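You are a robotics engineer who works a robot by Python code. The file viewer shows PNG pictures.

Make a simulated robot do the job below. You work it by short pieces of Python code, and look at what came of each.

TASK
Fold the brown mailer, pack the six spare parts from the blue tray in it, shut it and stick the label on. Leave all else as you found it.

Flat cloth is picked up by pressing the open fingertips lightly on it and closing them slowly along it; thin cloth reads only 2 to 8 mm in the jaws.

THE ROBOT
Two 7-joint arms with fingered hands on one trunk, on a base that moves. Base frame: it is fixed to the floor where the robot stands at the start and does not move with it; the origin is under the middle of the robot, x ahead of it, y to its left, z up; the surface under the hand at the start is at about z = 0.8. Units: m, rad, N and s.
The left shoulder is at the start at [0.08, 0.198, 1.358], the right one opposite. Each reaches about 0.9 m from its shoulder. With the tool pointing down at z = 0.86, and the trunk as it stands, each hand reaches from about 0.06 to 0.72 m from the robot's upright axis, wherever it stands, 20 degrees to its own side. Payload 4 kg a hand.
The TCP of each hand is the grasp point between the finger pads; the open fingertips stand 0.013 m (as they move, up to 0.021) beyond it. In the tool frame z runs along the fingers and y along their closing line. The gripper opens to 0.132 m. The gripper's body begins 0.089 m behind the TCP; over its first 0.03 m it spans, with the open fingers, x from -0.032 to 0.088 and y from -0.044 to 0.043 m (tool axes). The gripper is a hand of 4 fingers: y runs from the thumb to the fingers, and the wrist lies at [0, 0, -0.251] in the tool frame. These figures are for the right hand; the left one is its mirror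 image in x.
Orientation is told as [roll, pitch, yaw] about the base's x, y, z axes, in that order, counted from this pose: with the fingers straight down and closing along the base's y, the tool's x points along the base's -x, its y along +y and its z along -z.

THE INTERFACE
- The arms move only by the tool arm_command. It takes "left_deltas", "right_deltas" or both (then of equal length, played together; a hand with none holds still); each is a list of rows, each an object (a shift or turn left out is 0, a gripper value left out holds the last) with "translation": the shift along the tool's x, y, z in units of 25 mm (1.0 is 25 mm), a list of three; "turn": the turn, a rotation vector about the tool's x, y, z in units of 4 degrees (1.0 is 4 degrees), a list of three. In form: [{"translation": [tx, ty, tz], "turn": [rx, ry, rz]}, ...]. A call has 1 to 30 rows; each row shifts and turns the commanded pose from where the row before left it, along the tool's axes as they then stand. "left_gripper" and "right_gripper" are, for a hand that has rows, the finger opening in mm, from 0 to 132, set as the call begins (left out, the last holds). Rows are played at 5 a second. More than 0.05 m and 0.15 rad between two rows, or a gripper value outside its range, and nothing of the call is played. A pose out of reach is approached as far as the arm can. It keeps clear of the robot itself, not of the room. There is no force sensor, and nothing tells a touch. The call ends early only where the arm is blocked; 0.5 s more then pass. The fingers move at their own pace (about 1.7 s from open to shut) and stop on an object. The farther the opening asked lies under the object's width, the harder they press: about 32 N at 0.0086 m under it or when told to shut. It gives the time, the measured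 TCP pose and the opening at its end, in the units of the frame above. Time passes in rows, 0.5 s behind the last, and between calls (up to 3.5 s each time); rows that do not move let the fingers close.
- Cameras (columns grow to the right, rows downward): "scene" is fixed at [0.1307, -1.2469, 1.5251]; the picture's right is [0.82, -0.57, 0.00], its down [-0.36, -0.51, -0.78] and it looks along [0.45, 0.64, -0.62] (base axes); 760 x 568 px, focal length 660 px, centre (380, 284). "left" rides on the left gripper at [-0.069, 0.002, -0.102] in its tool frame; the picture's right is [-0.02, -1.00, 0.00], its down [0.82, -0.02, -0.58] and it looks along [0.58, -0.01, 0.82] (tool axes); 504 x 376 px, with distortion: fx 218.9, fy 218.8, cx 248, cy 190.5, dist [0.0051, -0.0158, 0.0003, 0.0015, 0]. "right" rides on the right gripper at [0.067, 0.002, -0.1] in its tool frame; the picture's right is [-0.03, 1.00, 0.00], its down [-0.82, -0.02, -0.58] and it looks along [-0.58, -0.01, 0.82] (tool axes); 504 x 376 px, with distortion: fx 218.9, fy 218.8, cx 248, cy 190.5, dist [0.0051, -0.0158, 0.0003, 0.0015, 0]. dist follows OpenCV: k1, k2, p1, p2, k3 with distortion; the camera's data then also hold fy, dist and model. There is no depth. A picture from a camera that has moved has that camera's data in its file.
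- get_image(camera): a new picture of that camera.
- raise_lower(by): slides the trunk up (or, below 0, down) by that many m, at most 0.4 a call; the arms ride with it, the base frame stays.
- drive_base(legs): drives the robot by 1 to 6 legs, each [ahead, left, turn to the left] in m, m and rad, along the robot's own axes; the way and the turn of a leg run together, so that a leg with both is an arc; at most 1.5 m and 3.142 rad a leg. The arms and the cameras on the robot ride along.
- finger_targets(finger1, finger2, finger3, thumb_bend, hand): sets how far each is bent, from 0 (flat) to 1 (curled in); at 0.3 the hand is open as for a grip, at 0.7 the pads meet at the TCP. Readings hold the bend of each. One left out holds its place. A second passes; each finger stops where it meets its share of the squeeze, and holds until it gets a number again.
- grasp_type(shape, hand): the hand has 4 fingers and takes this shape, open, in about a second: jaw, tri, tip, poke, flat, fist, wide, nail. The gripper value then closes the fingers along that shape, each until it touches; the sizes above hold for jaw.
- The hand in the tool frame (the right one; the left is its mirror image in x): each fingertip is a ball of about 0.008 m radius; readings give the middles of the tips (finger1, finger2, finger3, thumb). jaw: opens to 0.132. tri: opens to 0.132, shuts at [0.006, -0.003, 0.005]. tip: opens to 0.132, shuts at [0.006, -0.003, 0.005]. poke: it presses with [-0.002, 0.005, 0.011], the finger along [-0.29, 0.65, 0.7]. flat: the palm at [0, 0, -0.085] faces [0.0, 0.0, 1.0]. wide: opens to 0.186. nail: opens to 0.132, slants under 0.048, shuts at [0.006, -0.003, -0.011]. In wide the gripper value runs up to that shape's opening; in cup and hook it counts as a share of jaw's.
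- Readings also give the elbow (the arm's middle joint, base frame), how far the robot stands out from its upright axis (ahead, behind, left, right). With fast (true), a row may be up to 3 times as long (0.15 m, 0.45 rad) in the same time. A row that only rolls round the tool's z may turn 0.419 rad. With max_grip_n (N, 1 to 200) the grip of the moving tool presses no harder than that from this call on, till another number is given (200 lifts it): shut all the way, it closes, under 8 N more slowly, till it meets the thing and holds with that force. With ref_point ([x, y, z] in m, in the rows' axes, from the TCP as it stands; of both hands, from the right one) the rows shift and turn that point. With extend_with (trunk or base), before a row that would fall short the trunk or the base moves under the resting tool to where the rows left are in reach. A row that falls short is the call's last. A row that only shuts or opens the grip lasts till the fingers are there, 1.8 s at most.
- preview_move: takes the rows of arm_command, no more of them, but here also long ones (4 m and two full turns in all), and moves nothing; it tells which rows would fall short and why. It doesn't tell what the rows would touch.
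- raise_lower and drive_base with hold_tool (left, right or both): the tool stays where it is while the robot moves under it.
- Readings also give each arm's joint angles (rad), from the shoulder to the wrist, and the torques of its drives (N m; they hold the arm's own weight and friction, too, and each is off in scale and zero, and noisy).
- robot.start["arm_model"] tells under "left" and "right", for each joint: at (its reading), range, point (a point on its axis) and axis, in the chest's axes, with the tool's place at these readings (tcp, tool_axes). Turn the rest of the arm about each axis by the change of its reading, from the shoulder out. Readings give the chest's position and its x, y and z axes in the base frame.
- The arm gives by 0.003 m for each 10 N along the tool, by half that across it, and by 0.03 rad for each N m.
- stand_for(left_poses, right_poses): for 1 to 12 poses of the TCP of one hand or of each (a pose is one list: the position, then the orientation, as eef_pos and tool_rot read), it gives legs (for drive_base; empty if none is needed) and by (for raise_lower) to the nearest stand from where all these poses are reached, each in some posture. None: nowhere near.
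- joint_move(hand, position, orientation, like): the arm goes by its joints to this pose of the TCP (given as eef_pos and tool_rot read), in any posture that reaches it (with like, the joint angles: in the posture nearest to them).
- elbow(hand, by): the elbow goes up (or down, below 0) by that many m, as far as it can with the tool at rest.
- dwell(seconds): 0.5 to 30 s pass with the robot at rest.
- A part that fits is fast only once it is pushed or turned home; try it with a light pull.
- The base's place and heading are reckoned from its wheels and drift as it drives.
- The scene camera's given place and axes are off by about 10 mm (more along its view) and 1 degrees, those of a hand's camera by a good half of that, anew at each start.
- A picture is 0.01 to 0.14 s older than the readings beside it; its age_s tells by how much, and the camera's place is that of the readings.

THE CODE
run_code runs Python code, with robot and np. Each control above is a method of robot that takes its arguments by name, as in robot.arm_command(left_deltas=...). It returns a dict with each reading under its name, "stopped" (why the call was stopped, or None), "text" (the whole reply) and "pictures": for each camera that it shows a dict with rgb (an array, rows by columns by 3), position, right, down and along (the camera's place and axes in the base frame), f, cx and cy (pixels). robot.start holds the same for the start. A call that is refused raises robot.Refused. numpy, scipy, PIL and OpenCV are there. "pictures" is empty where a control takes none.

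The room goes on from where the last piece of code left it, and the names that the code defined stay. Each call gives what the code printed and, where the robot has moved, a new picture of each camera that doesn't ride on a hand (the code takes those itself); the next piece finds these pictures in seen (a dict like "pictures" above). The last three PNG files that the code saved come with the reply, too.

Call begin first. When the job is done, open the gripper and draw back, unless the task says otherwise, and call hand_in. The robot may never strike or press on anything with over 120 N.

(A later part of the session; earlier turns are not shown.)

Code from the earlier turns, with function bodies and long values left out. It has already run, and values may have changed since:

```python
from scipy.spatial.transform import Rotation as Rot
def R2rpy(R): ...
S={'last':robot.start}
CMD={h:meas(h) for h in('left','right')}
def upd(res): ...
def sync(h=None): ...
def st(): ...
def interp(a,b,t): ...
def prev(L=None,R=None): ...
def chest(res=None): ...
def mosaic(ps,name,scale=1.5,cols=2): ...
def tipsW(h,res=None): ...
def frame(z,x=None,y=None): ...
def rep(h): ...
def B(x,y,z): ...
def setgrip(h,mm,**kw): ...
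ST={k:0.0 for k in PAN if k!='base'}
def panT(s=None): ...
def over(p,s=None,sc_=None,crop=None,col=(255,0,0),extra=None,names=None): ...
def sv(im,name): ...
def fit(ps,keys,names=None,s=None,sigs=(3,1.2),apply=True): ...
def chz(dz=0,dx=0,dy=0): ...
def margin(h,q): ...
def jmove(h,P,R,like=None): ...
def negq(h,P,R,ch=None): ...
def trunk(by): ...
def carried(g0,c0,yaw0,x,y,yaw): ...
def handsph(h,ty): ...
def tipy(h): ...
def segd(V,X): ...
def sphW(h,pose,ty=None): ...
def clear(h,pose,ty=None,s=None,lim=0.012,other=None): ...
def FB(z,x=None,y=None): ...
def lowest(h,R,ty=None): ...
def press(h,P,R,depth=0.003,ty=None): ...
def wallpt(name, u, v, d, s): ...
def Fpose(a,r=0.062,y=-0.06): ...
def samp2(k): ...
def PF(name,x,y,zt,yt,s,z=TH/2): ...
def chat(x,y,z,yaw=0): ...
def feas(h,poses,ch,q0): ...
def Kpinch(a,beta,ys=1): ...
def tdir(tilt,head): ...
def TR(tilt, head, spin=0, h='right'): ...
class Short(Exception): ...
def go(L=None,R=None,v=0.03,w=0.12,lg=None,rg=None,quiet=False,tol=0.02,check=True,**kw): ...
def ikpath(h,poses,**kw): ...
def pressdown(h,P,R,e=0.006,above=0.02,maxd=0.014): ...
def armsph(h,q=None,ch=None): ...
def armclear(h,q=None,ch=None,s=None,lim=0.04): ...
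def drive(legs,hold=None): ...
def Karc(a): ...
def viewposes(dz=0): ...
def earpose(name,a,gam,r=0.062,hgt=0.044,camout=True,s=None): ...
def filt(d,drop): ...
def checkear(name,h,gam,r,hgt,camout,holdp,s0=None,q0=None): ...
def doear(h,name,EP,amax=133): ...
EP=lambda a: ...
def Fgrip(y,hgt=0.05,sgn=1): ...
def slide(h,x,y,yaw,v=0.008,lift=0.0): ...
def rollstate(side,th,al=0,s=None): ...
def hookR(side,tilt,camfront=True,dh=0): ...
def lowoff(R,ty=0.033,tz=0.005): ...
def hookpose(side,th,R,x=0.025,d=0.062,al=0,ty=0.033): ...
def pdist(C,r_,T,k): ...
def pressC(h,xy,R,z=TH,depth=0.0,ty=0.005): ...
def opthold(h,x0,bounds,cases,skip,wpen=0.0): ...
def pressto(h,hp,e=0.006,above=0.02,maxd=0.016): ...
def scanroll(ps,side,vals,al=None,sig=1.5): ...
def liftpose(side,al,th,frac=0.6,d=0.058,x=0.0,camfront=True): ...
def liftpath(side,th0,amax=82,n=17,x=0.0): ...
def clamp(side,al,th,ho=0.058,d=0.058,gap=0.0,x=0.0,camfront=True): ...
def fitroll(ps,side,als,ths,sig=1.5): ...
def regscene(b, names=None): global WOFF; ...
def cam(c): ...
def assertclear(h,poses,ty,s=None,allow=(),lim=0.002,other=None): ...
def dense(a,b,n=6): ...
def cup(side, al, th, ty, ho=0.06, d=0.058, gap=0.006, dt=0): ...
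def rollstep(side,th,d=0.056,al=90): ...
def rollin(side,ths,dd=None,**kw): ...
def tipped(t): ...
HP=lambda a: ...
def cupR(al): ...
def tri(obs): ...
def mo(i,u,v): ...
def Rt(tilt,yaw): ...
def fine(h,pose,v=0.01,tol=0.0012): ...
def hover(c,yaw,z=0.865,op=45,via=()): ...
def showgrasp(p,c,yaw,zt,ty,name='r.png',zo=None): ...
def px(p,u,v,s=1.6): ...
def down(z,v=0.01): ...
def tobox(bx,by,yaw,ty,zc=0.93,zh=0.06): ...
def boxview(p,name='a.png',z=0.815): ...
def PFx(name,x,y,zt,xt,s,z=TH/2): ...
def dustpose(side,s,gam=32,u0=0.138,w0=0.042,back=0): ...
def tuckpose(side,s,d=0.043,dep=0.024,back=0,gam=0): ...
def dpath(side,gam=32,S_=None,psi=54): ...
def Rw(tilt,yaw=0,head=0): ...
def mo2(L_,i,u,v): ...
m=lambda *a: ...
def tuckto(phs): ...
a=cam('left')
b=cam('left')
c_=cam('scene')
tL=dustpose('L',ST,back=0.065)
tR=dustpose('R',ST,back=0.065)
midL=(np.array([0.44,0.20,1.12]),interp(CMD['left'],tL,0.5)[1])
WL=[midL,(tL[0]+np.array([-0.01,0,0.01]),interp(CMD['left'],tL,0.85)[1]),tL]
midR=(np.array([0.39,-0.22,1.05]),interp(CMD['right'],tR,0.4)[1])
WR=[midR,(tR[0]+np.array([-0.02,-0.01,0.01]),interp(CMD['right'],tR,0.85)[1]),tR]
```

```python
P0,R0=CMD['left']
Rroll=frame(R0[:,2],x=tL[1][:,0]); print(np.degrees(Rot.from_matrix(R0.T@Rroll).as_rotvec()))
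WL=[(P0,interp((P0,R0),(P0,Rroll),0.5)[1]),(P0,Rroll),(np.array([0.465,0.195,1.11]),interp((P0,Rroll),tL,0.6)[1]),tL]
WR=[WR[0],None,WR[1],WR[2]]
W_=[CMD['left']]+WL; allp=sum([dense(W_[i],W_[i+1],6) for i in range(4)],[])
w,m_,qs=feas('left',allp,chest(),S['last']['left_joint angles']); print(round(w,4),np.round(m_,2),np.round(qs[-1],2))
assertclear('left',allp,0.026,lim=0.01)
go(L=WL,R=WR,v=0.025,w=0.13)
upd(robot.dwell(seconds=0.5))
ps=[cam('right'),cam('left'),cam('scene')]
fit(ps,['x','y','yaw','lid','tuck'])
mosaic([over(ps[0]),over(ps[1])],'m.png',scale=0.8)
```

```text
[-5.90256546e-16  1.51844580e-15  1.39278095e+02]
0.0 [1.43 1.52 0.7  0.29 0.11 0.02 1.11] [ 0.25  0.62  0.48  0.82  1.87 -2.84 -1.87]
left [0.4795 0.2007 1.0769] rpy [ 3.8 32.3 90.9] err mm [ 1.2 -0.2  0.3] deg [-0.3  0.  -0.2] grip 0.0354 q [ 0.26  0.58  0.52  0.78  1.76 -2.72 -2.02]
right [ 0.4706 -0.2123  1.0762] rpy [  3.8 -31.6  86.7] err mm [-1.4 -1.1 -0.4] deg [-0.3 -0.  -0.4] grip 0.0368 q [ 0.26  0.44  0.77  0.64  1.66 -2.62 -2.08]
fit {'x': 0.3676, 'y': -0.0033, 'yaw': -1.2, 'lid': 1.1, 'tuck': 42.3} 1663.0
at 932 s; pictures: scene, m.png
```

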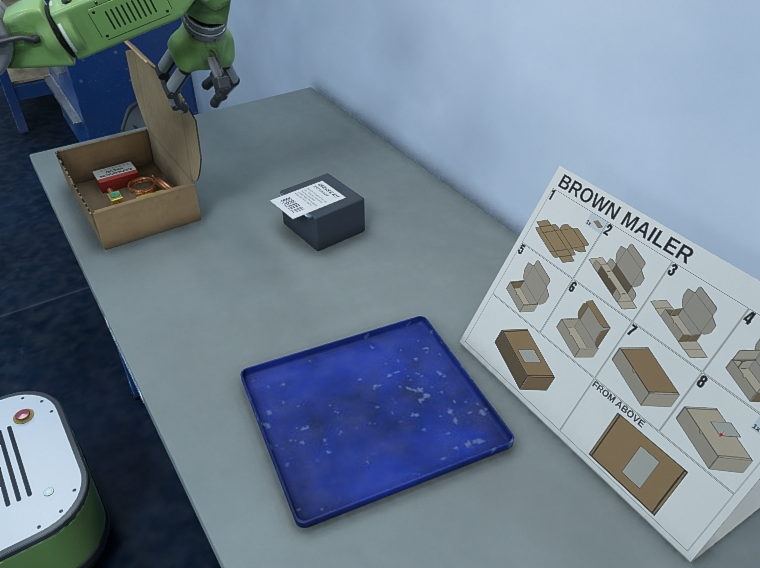

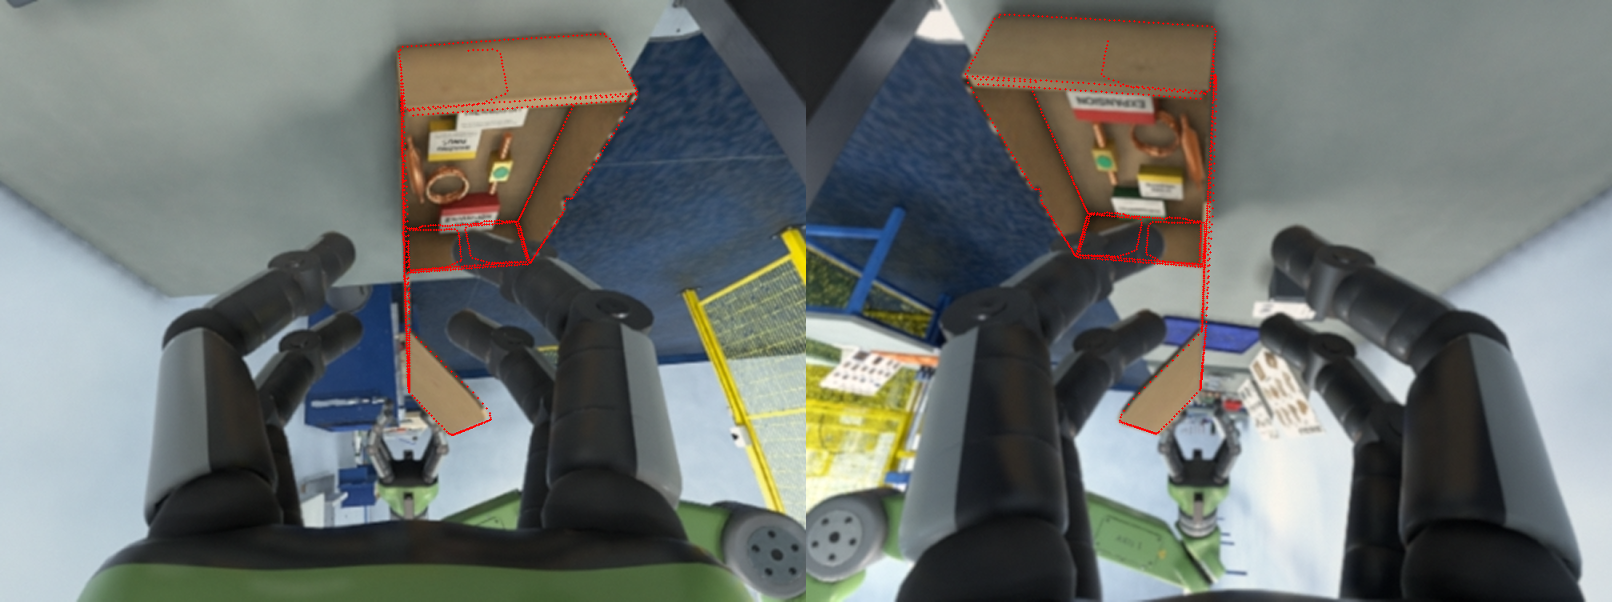

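```python
drive([[-0.04,0,0]],hold='both'); upd(robot.dwell(seconds=0.5))
ps=[cam('right'),cam('left')]
fit(ps,['x','y','yaw']); fit(ps,['x','y','yaw','K','lid','tuck']); regscene(cam('scene'))
GAM=34
PLs=dpath('L',GAM,dict(ST)); PRs=dpath('R',GAM,dict(ST))
for h,P_ in(('left',PLs),('right',PRs)):
    w,m_,qs=feas(h,P_,chest(),S['last'][h+'_joint angles']); print(h,round(w,4),np.round(m_,2),np.round(qs[7],2),np.round(qs[-2],2),np.round(qs[-1],2))
t=prev(L=PLs,R=PRs)
for a,l in((0,1),(50,1),(80,1),(98,1),(98,30),(98,57)):
    s={**ST,'dL':a,'dR':a,'lid':l}; print(a,l,filt(clear('left',dustpose('L',s,GAM),0.009,s,lim=0.02,other=(dustpose('R',s,GAM),0.009)),['dL']))
```

```text
base [-0.1705, -0.0081, 0.002] [-0.1669, -0.0076, 1.4183] []
fit {'x': 0.3681, 'y': -0.0044, 'yaw': -0.7} 1194.3
fit {'x': 0.3689, 'y': -0.0042, 'yaw': -0.7, 'K': 87.4, 'lid': -0.1, 'tuck': 42.5} 1299.6
fit {'x': 0.3702, 'y': -0.0028, 'yaw': -0.7} 542.2
scene offset [-0.0016 -0.0017  0.    ]
left 0.0 [1.08 0.74 0.29 0.64 0.95 0.39 0.63] [-0.23  0.01  0.46  1.61  0.44 -1.91 -0.67] [-0.5  -0.28 -0.14  1.58 -1.92 -0.76  0.97] [-0.79 -0.42 -0.16  1.68 -1.63 -1.07  0.96]
right 0.0 [0.99 0.63 0.43 0.58 1.06 0.44 0.62] [-0.25 -0.13  0.74  1.43  0.38 -1.84 -0.65] [-0.56 -0.34 -0.01  1.5  -1.8  -0.86  0.93] [-0.88 -0.46 -0.02  1.6  -1.51 -1.19  0.95]
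every row is in reach
left fingertips at the last pose, as now bent (base frame): [[0.259, 0.087, 0.913], [0.26, 0.091, 0.949], [0.257, 0.142, 0.944], [0.256, 0.139, 0.908]]
right fingertips at the last pose, as now bent (base frame): [[0.257, -0.093, 0.912], [0.258, -0.096, 0.948], [0.254, -0.148, 0.943], [0.253, -0.144, 0.906]]
0 1 {}
50 1 {}
80 1 {'lid': 'f1T 20'}
98 1 {'lid': 'f1T 17', 'tuck': 'f1p 13'}
98 30 {'lid': 'f1T 17', 'tuck': 'f1p 13'}
98 57 {'F': 'f3p 20', 'lid': 'f1T 17', 'tuck': 'f1p 13', 'oL': 'f3d 16', 'tL': 'f3d 16', 'iL': 'f3d 18'}
at 934 s; pictures: scene
```

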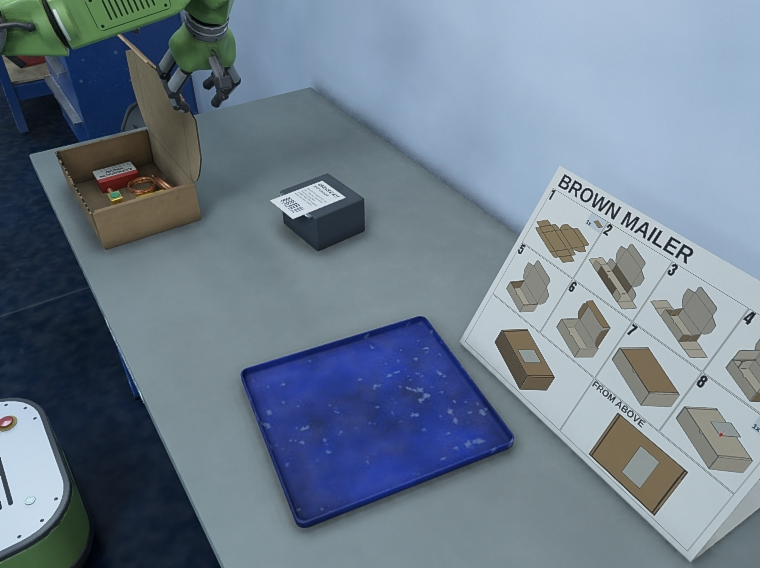

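```python
go(L=[dustpose('L',ST,GAM,back=0.05),dustpose('L',ST,GAM)],R=[dustpose('R',ST,GAM,back=0.05),dustpose('R',ST,GAM)],v=0.01,quiet=True)
upd(robot.dwell(seconds=0.5)); rep('left'); rep('right')
ps=[cam('right'),cam('left'),cam('scene')]
def inpanel(name,P,s=None):
    Ti=np.linalg.inv(panT(s)[name]); return np.asarray(P)@Ti[:3,:3].T+Ti[:3,3]
print(np.round(inpanel('dL',tipsW('left')),4)); print(np.round(inpanel('dR',tipsW('right')),4))
mosaic([over(ps[0]),over(ps[1])],'m.png',scale=0.8); sv(over(ps[2],sc_=4,crop=(20,0,280,260)),'s.png')
```

```text
left cmd [0.4725 0.1663 1.0217] err [-0.4  0.8  0.5] rot [ 0.1  0.2 -0. ] tipz [1.0091 1.0299 1.0269 1.0066] w 0.0354 tq [0.45, 26.11, 7.42, 8.84, 0.44, 0.14, 0.06]
right cmd [ 0.4684 -0.1773  1.0217] err [-1.1 -1.4 -0.5] rot [-0.   0.1  0.1] tipz [1.0082 1.0285 1.0252 1.0047] w 0.0368 tq [-0.31, 19.29, 16.59, 8.43, 0.48, 0.22, -0.06]
[[ 0.2983  0.1847  0.0278]
 [ 0.3191  0.1556  0.0281]
 [ 0.3185  0.1558 -0.0241]
 [ 0.2983  0.1844 -0.0239]]
[[ 0.2974 -0.1859  0.0277]
 [ 0.3178 -0.1547  0.0287]
 [ 0.3168 -0.1551 -0.0235]
 [ 0.2963 -0.1857 -0.0234]]
at 937 s; pictures: scene, m.png, s.png
```

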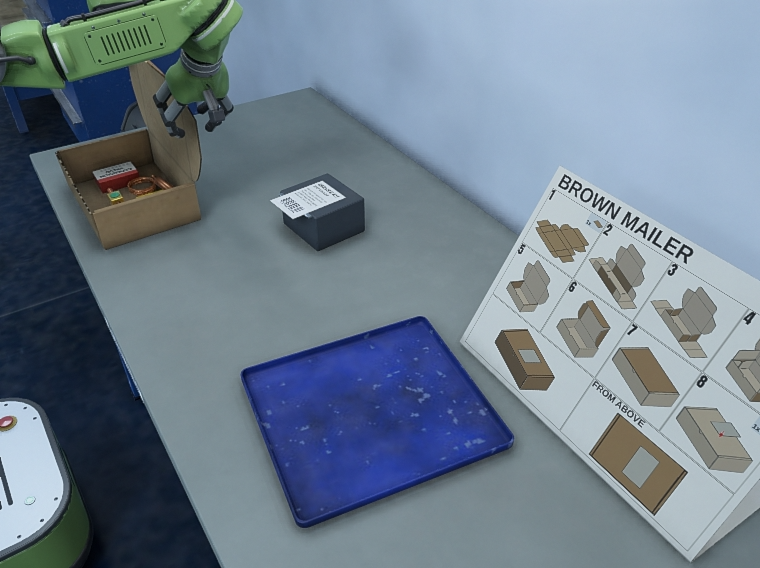

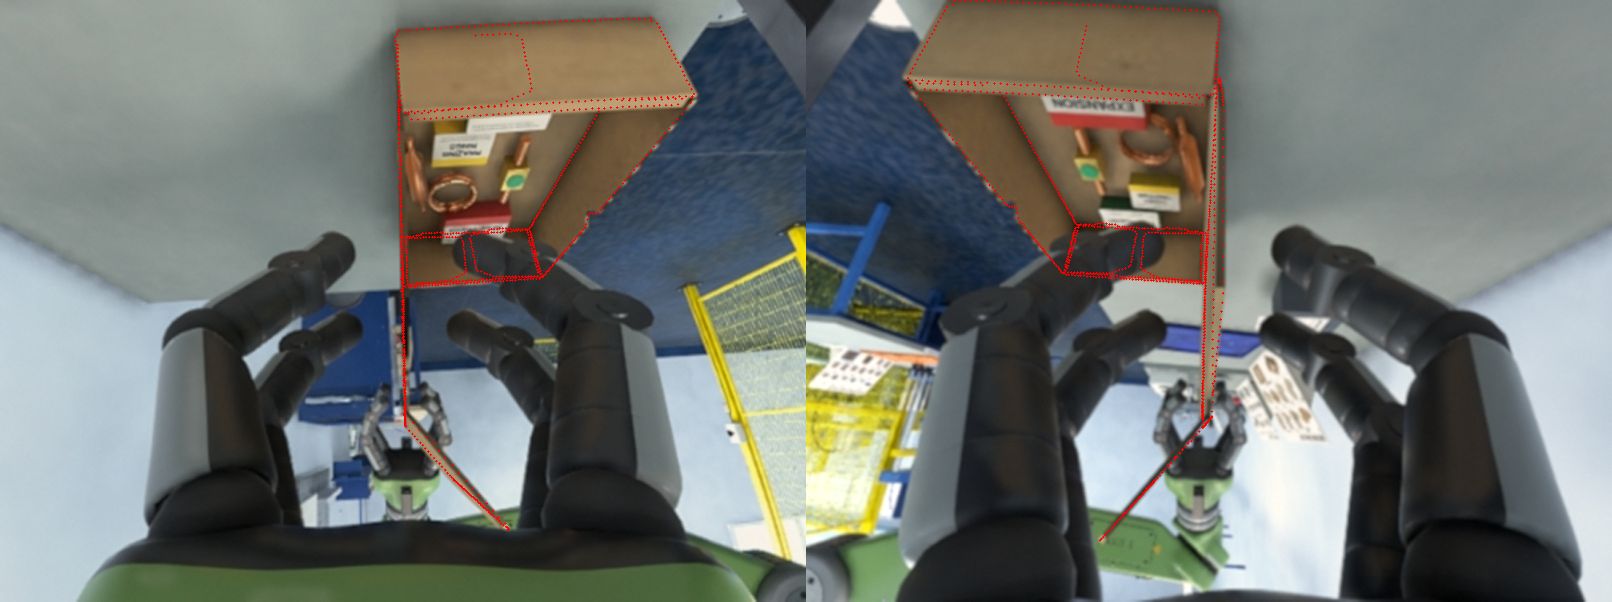

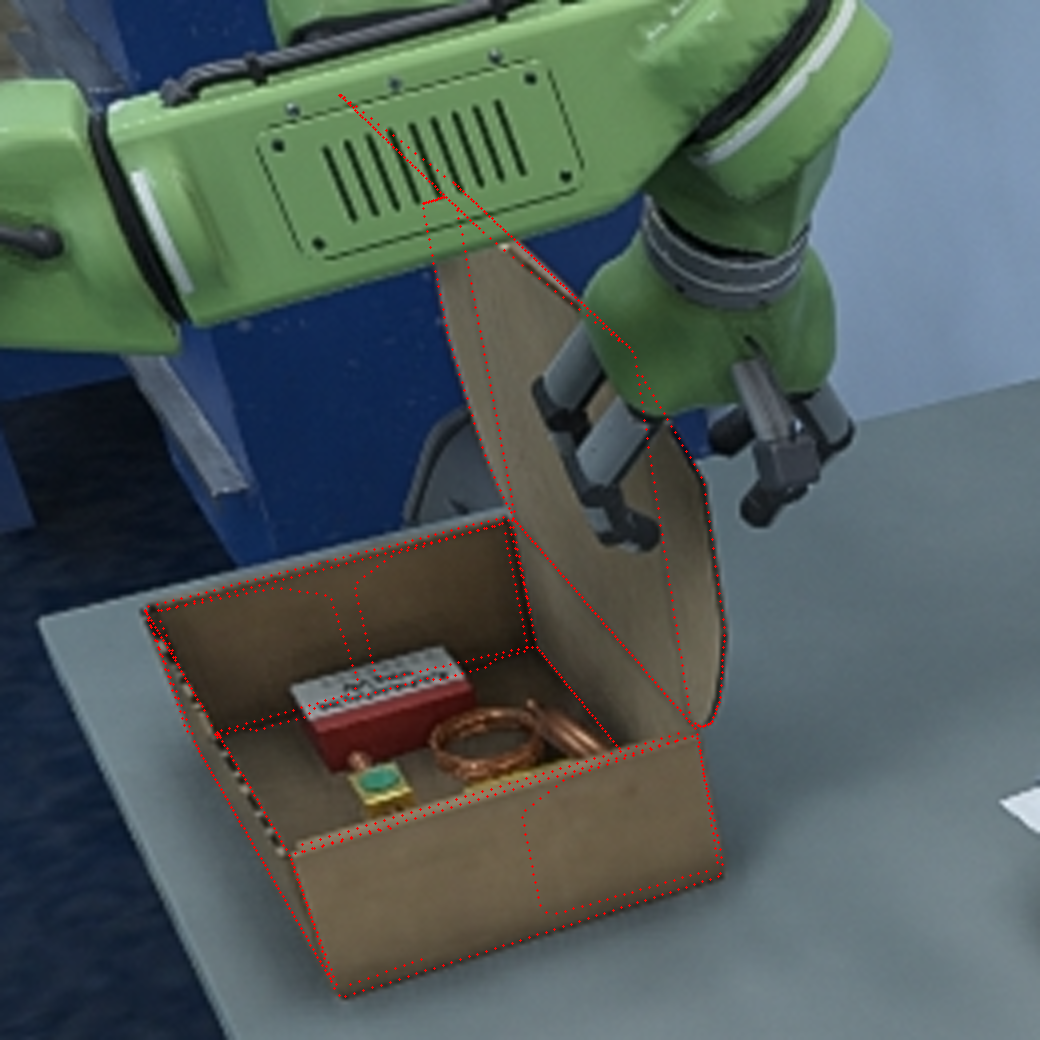

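```python
def both(l,r,**kw):
    upd(robot.arm_command(left_deltas=[{}],right_deltas=[{}],left_gripper=l,right_gripper=r,**kw)); upd(robot.dwell(seconds=1.0))
    for h in('left','right'): print(h,S['last'][h+'_grip_width'],S['last'][h+'_fingertips'])
both(0,0,max_grip_n=40)
def dustto(a=None,lid=None,n=4,v=0.006,w=0.05):
    s0=dict(ST); a=s0['dL'] if a is None else a; lid=s0['lid'] if lid is None else lid
    SS=[{**s0,'dL':s0['dL']+(a-s0['dL'])*t,'dR':s0['dR']+(a-s0['dR'])*t,'lid':s0['lid']+(lid-s0['lid'])*t} for t in np.linspace(0,1,n+1)[1:]]
    go(L=[dustpose('L',s,GAM) for s in SS],R=[dustpose('R',s,GAM) for s in SS],v=v,w=w,quiet=True); ST.update(dL=a,dR=a,lid=lid)
    print('flaps',a,'lid',round(lid,1)); rep('left'); rep('right')
dustto(22); dustto(45)
ps=[cam('right'),cam('left'),cam('scene')]
mosaic([over(ps[0]),over(ps[1])],'m.png',scale=0.8)
```

```text
left 0.0 [[-0.0176, 0.0062, 0.0055], [0.018, 0.0067, 0.0045], [0.0174, -0.0051, 0.005], [-0.0179, -0.0057, 0.0041]]
right 0.0 [[0.0181, 0.007, 0.0038], [-0.0183, 0.0079, 0.0062], [-0.018, -0.0055, 0.0042], [0.0183, -0.005, 0.0041]]
flaps 22 lid -0.1
left cmd [0.4557 0.1632 1.0224] err [-2.   1.3  1.3] rot [-0.1 -0.2 -0.3] tipz [1.0097 1.0301 1.0292 1.0102] w 0.0 tq [-0.51, 21.28, 7.2, 8.23, 0.76, 0.44, -0.05]
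right cmd [ 0.4516 -0.1738  1.0224] err [-0.4 -0.7  0.3] rot [-0.2  0.  -0.1] tipz [1.01   1.0298 1.0287 1.0091] w 0.0 tq [-1.7, 16.21, 17.65, 10.02, 1.08, 1.08, 0.04]
flaps 45 lid -0.1
left cmd [0.4407 0.1536 1.0231] err [-1.8  1.2  1.5] rot [ 0.1  0.1 -0. ] tipz [1.0108 1.0305 1.0297 1.0115] w 0.0 tq [-0.89, 18.11, 7.01, 9.36, 1.03, 0.69, 0.01]
right cmd [ 0.4369 -0.1638  1.0231] err [ 0.1 -2.2 -0.1] rot [-0.3  0.1  0.2] tipz [1.0104 1.0297 1.0288 1.0097] w 0.0 tq [-2.87, 13.1, 16.84, 9.94, 1.22, 1.12, 0.03]
at 945 s; pictures: scene, m.png
```

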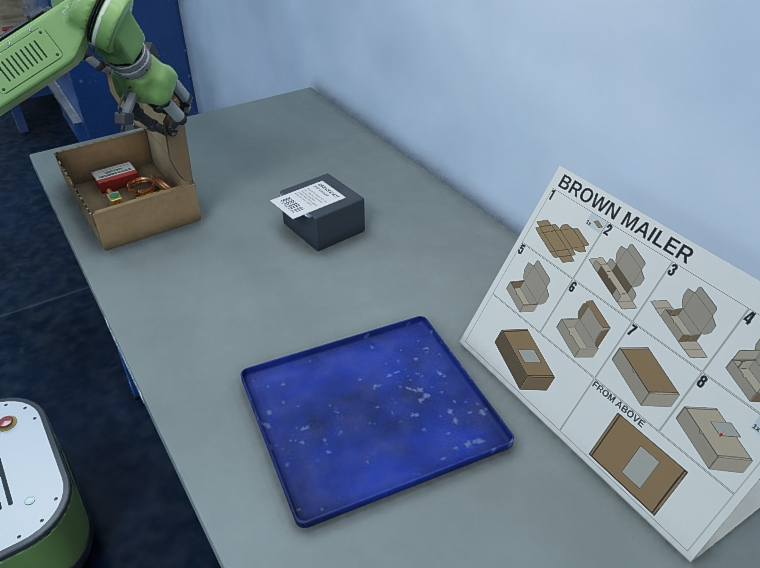

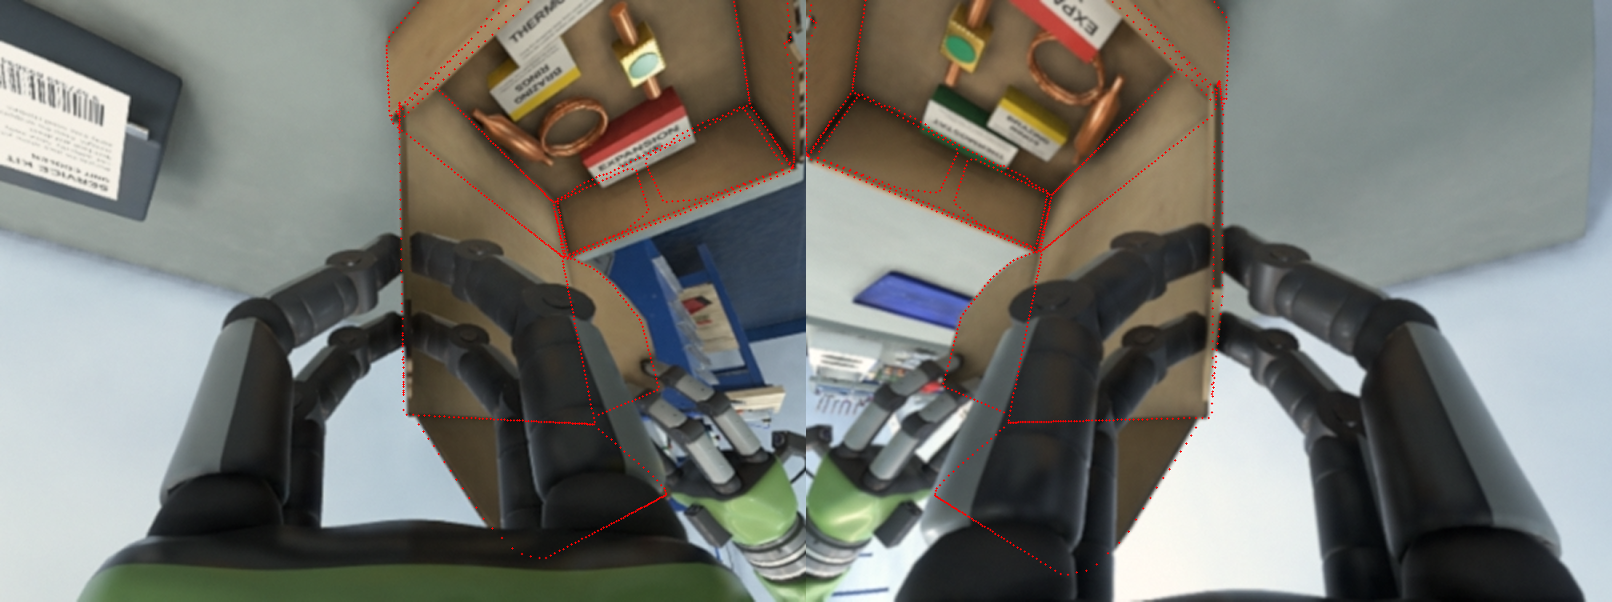

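```python
dustto(72); dustto(97)
ps=[cam('right'),cam('left')]
s_=fit(ps,['x','y','yaw','lid','dL','dR'],apply=False)
dustto(lid=15)
ps2=[cam('right'),cam('left'),cam('scene')]
s_=fit(ps2,['x','y','yaw','K','lid','dL','dR'],apply=False)
mosaic([over(ps[0],col=None),over(ps[1],col=None),over(ps2[0]),over(ps2[1])],'m.png',scale=0.8)
```

```text
flaps 72 lid -0.1
left cmd [0.4296 0.1359 1.0236] err [-2.1  1.2  0.6] rot [ 0.3 -0.   0. ] tipz [1.0104 1.0298 1.0289 1.0113] w 0.0 tq [-1.48, 14.97, 6.17, 8.3, 0.8, 0.52, -0.02]
right cmd [ 0.4262 -0.1458  1.0236] err [-1.7 -1.7 -0.8] rot [-0.2  0.  -0.2] tipz [1.0102 1.0293 1.0285 1.0097] w 0.0 tq [-2.6, 12.81, 17.36, 10.62, 0.86, 1.24, -0.02]
flaps 97 lid -0.1
left cmd [0.4275 0.1166 1.0237] err [-1.8  1.3  0.9] rot [-0.1  0.2  0.1] tipz [1.0108 1.03   1.0293 1.0119] w 0.0 tq [-0.67, 16.06, 6.88, 9.7, 0.42, 0.52, 0.02]
right cmd [ 0.4246 -0.1265  1.0237] err [-0.2 -2.1 -1.3] rot [ 0.2  0.3 -0.4] tipz [1.0098 1.0287 1.0281 1.0088] w 0.0 tq [-2.43, 12.32, 17.15, 10.17, 0.3, 0.76, 0.03]
fit {'x': 0.3708, 'y': -0.0055, 'yaw': -0.3, 'lid': -2.2, 'dL': 99.1, 'dR': 97.3} 450.8
flaps 97 lid 15
left cmd [0.3914 0.117  1.0089] err [-2.   0.6  2.4] rot [-0.2  0.2  0.1] tipz [0.995  1.0214 1.0204 0.9954] w 0.0 tq [-1.14, 9.84, 5.49, 9.14, 0.34, 0.54, -0.03]
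right cmd [ 0.3884 -0.126   1.0089] err [-0.7 -0.7 -1.7] rot [ 0.1  0.5 -0.5] tipz [0.9918 1.0178 1.0163 0.9903] w 0.0 tq [-2.16, 8.23, 15.31, 11.43, 0.33, 1.32, -0.1]
fit {'x': 0.365, 'y': -0.0051, 'yaw': -0.4, 'K': 85.6, 'lid': 15.6, 'dL': 99.2, 'dR': 97.8} 917.0
at 953 s; pictures: scene, m.png
```

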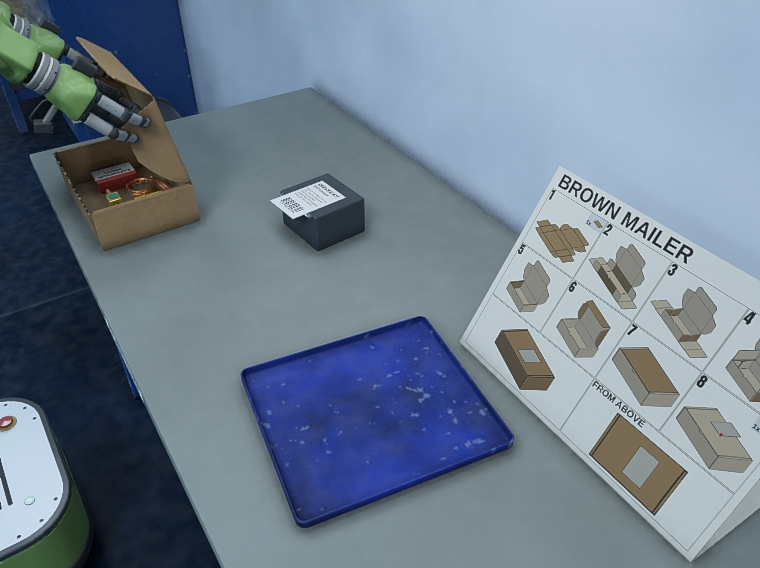

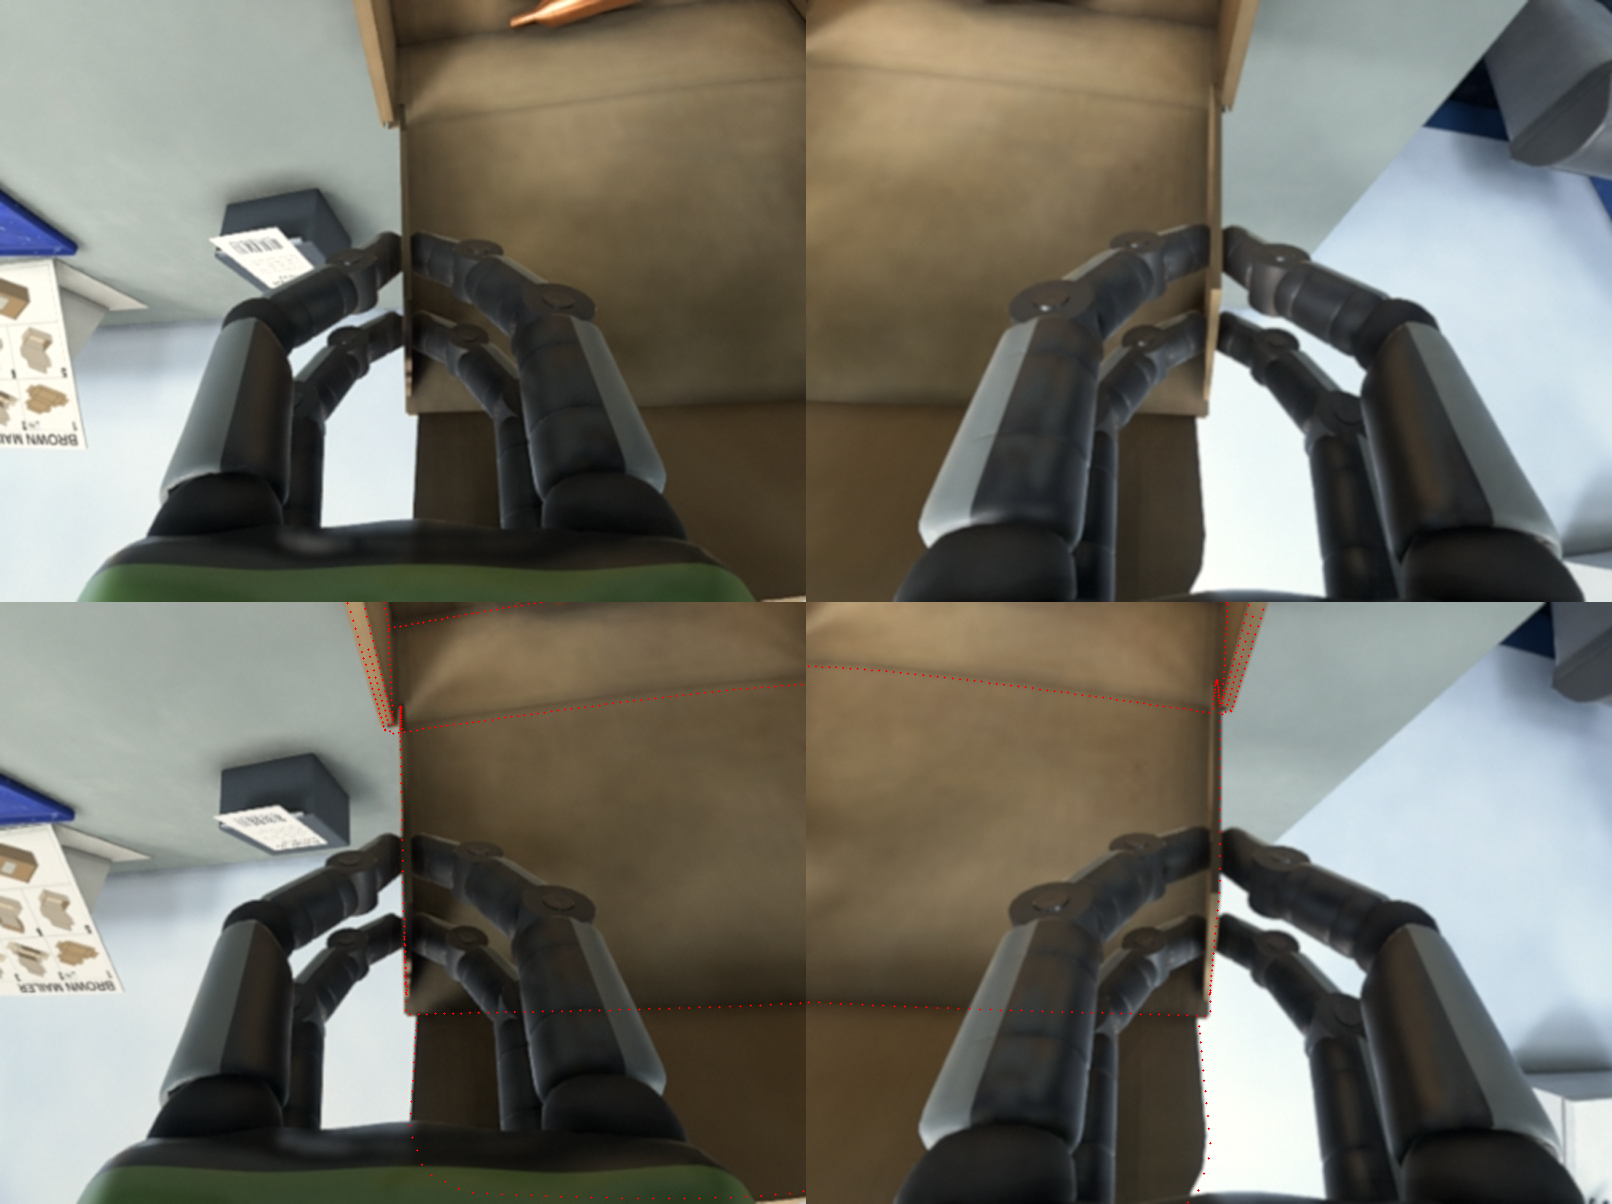

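```python
dustto(lid=26); dustto(lid=36)
ps2=[cam('right'),cam('left'),cam('scene')]
s_=fit(ps2,['x','y','yaw','K','lid','dL','dR'],apply=False)
mosaic([over(ps2[0],col=None),over(ps2[1],col=None),over(ps2[2],col=None,sc_=4,crop=(20,50,272,260)),over(ps2[2],sc_=4,crop=(20,50,272,260))],'m.png',scale=0.8)
```

```text
flaps 97 lid 26
left cmd [0.3681 0.1173 0.9924] err [-2.2  1.1  2. ] rot [-0.2  0.2  0.2] tipz [0.977  1.0074 1.0063 0.9769] w 0.0 tq [-0.44, 6.58, 4.68, 9.09, -0.04, 0.65, -0.01]
right cmd [ 0.3651 -0.1257  0.9924] err [-2.1  0.   1.8] rot [-0.   0.3 -0.3] tipz [0.9773 1.0077 1.0062 0.9765] w 0.0 tq [-1.86, 4.78, 12.61, 11.27, 0.0, 1.1, -0.08]
flaps 97 lid 36
left cmd [0.35   0.1175 0.9738] err [-3.2  2.2  2.7] rot [-0.1  0.1 -0.2] tipz [0.9586 0.9917 0.9906 0.9569] w 0.0 tq [0.32, 3.86, 3.74, 9.26, -0.34, 0.46, 0.03]
right cmd [ 0.347  -0.1255  0.9738] err [-2.3  0.4 -0.6] rot [-0.1  0.  -0.2] tipz [0.9555 0.989  0.988  0.9546] w 0.0 tq [-2.1, 2.24, 9.83, 9.8, -0.22, 0.69, -0.03]
fit {'x': 0.3652, 'y': -0.0041, 'yaw': -0.4, 'K': 85.9, 'lid': 36.9, 'dL': 99.1, 'dR': 96.7} 882.0
at 957 s; pictures: scene, m.png
```

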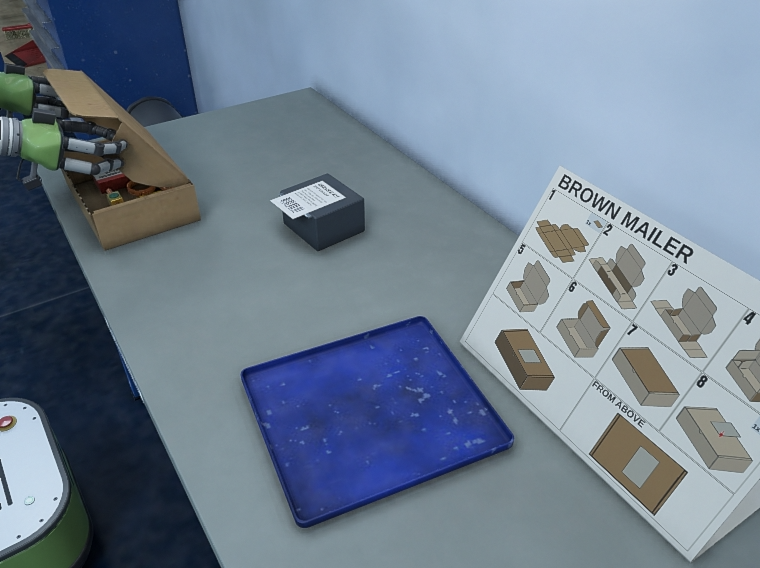

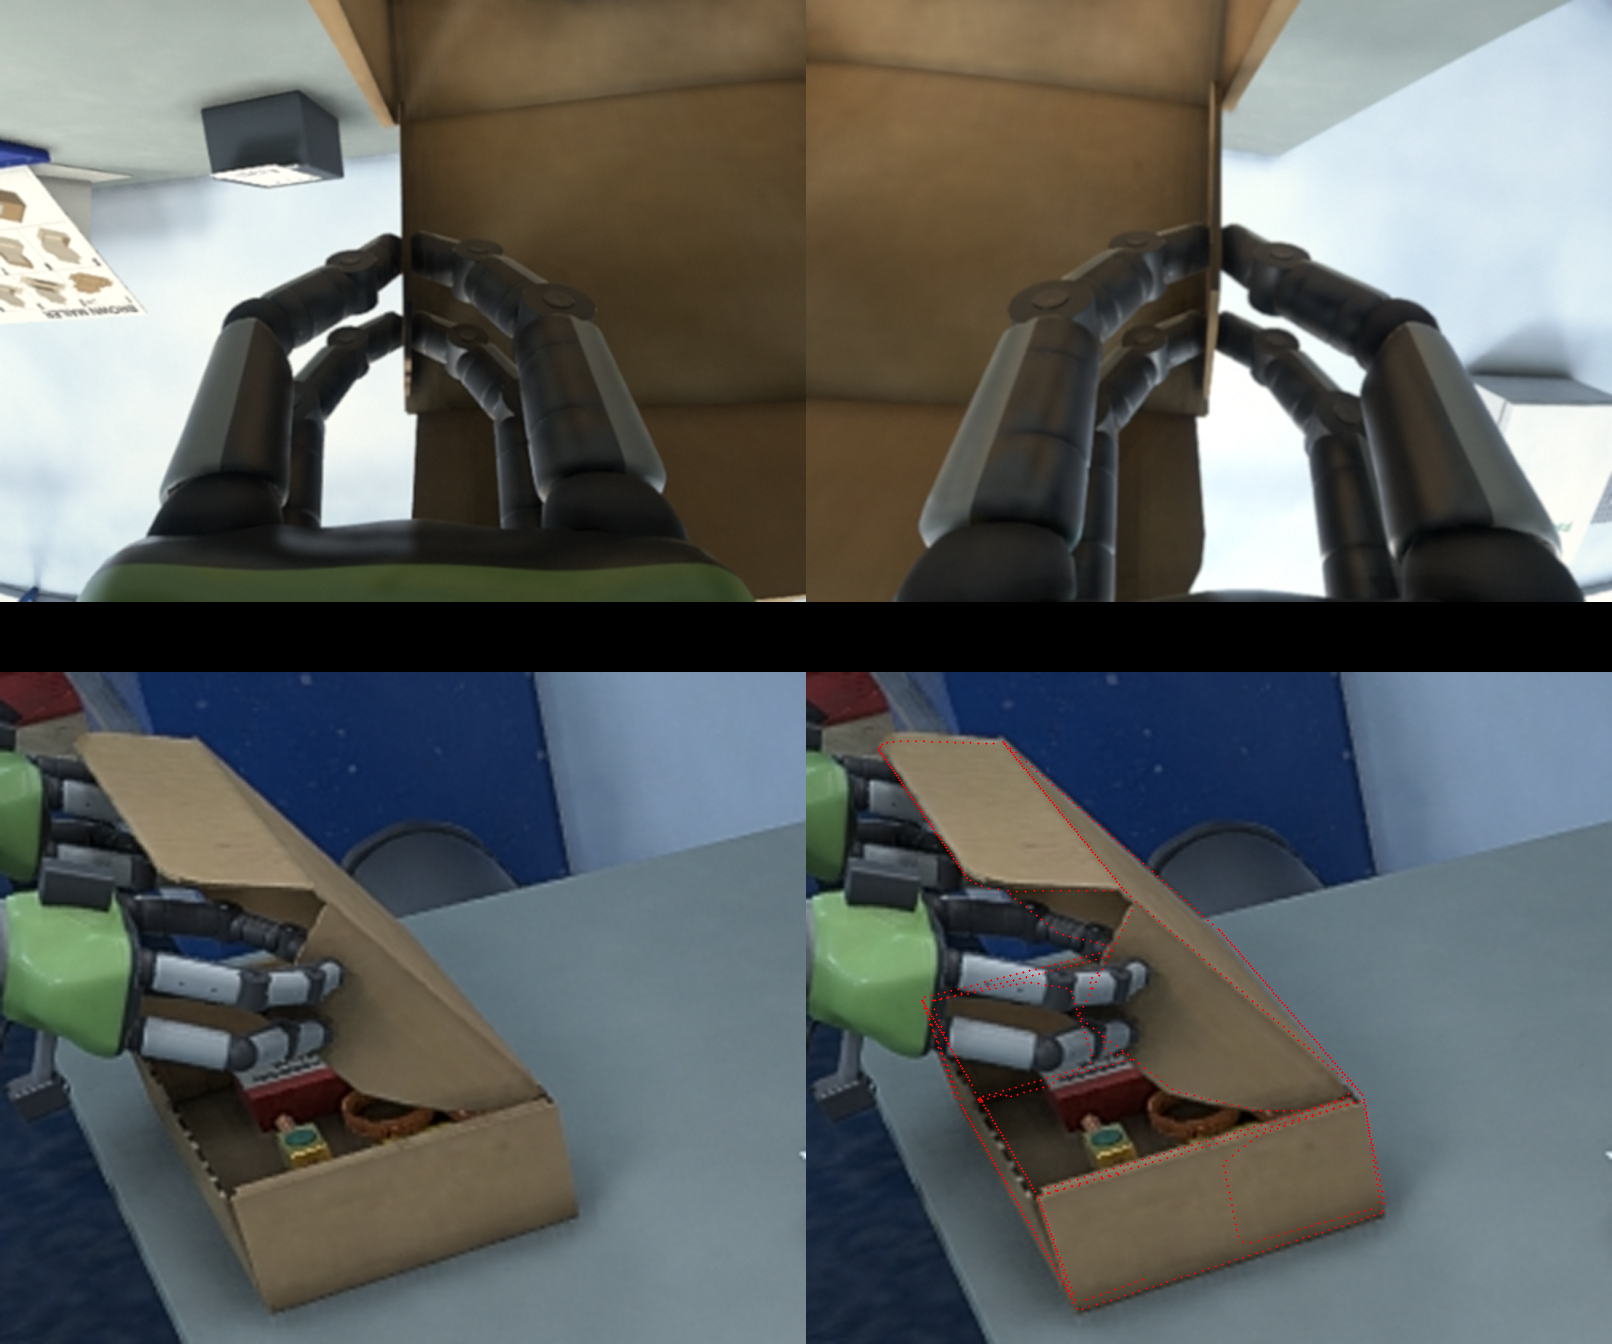

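```python
for l in(57,61):
    s={**ST,'lid':l}; print(l,filt(clear('left',dustpose('L',s,GAM),0.009,s,lim=0.02),['dL']),filt(clear('right',dustpose('R',s,GAM,back=0.07),0.02,s,lim=0.02),['dR']))
dustto(lid=48); dustto(lid=60)
print(S['last']['left_elbow'],S['last']['right_elbow'],S['last']['chest position'])
ps2=[cam('right'),cam('left'),cam('scene')]
mosaic([over(ps2[0],col=None),over(ps2[1],col=None),over(ps2[2],col=None,sc_=4,crop=(0,70,252,260)),over(ps2[2],sc_=4,crop=(0,70,252,260))],'m.png',scale=0.8)
```

```text
57 {'lid': 'f1T 17', 'tuck': 'f1p 13', 'oL': 'f3d 17', 'tL': 'f3d 17', 'iL': 'f3d 18'} {'tuck': 'f1d 14'}
61 {'F': 'f0p 8', 'lid': 'f1T 17', 'tuck': 'f1p 13', 'oL': 'f3d 6', 'tL': 'f3d 6', 'iL': 'f3d 8', 'eFL': 'f3d 11'} {'F': 'f3T 17', 'tuck': 'f1d 14', 'oR': 'f3T 18', 'eFR': 'f3T 18'}
flaps 97 lid 48
left cmd [0.3329 0.1177 0.9478] err [-2.8  1.5  1.6] rot [-0.1  0.2 -0.1] tipz [0.9317 0.9667 0.9655 0.9295] w 0.0 tq [0.91, 2.89, 3.11, 9.51, -0.5, 0.08, -0.01]
right cmd [ 0.33   -0.1253  0.9478] err [-3.1 -1.5  0.1] rot [ 0.1  0.  -0.1] tipz [0.9301 0.9657 0.9644 0.929 ] w 0.0 tq [-1.72, 3.2, 8.69, 8.85, -0.47, 0.24, -0.02]
flaps 97 lid 60
left cmd [0.3217 0.1179 0.9188] err [-1.6  0.2  2.3] rot [-0.1 -0.1  0.2] tipz [0.9044 0.9398 0.9386 0.9017] w 0.0 tq [0.01, 3.13, 2.09, 6.58, -0.57, 0.03, -0.04]
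right cmd [ 0.3187 -0.1252  0.9188] err [-0.6 -0.8  0.9] rot [ 0.2  0.2 -0.2] tipz [0.9025 0.9387 0.9372 0.9013] w 0.0 tq [-1.89, 4.52, 9.53, 10.89, -1.0, -1.28, -0.08]
[-0.161, 0.2291, 1.081] [-0.1512, -0.2438, 1.0798] [-0.1708, -0.0084, 1.413]
at 961 s; pictures: scene, m.png
```

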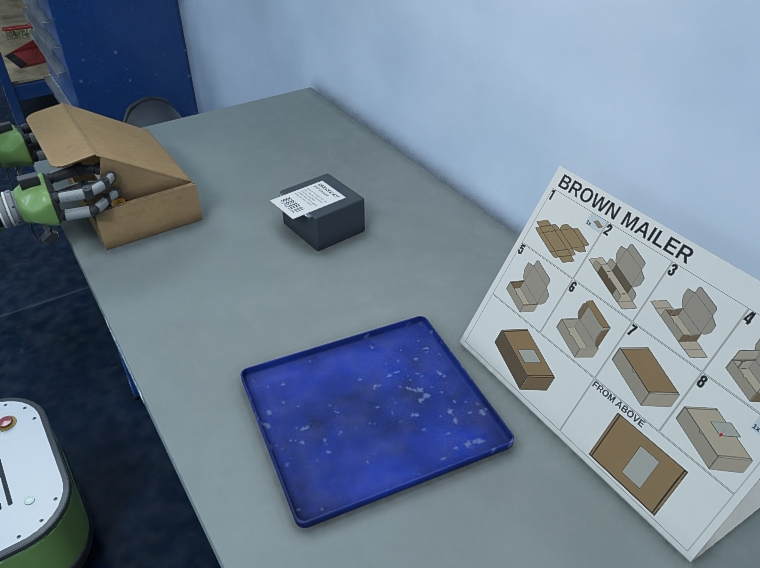

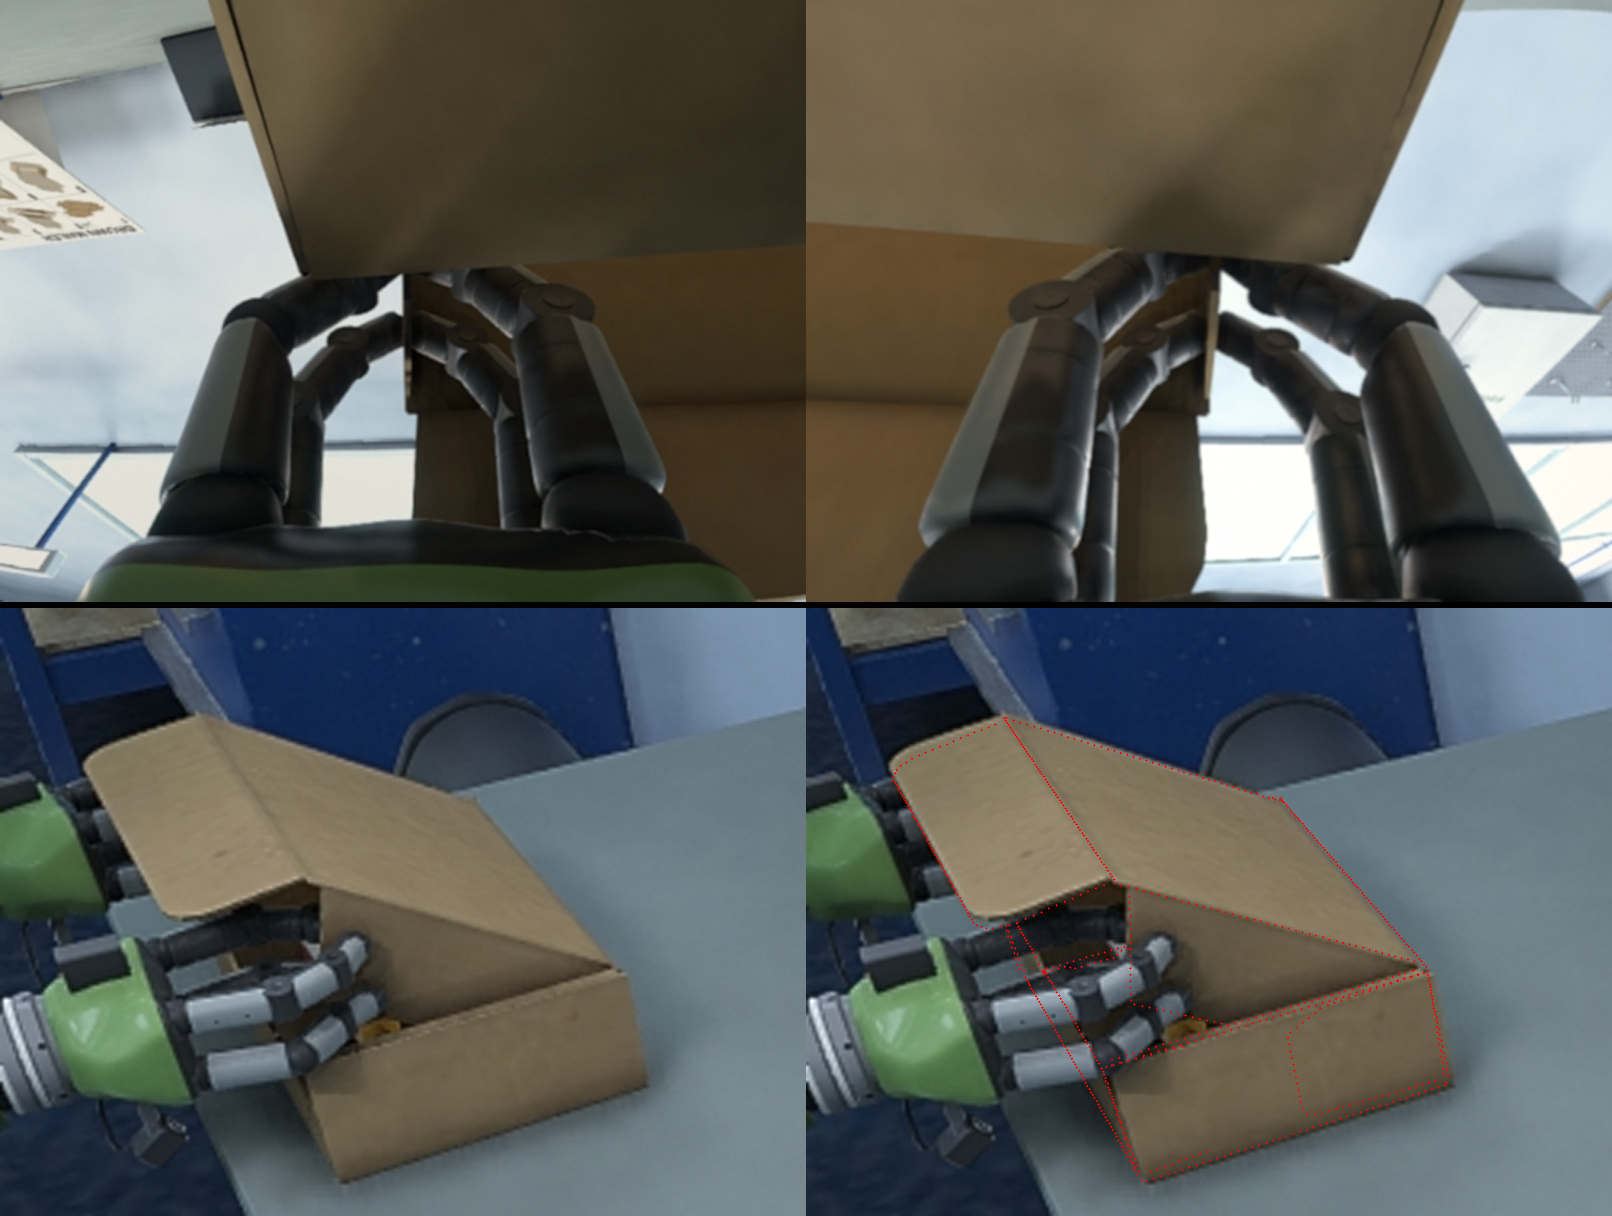

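```python
both(28,28); upd(robot.dwell(seconds=1.0))
ST.update(dL=89.5,dR=89.5)
ps2=[cam('right'),cam('left'),cam('scene')]
s_=fit(ps2[2:],['x','y','yaw','lid','tuck'],apply=False)
mosaic([over(ps2[0],col=None),over(ps2[1],col=None),over(ps2[2],col=None,sc_=4,crop=(0,70,252,260)),over(ps2[2],s_,sc_=4,crop=(0,70,252,260))],'m.png',scale=0.8)
```

```text
left 0.0293 [[-0.0183, 0.0208, 0.0046], [0.0176, 0.021, 0.0049], [0.0181, -0.0219, 0.0048], [-0.0191, -0.0213, 0.0047]]
right 0.0293 [[0.0182, 0.0221, 0.0054], [-0.0182, 0.0215, 0.0047], [-0.0184, -0.0226, 0.0044], [0.0176, -0.0224, 0.0044]]
fit {'x': 0.3706, 'y': -0.0043, 'yaw': 0.1, 'lid': 61.5, 'tuck': 23.4} 246.2
at 965 s; pictures: scene, m.png
```

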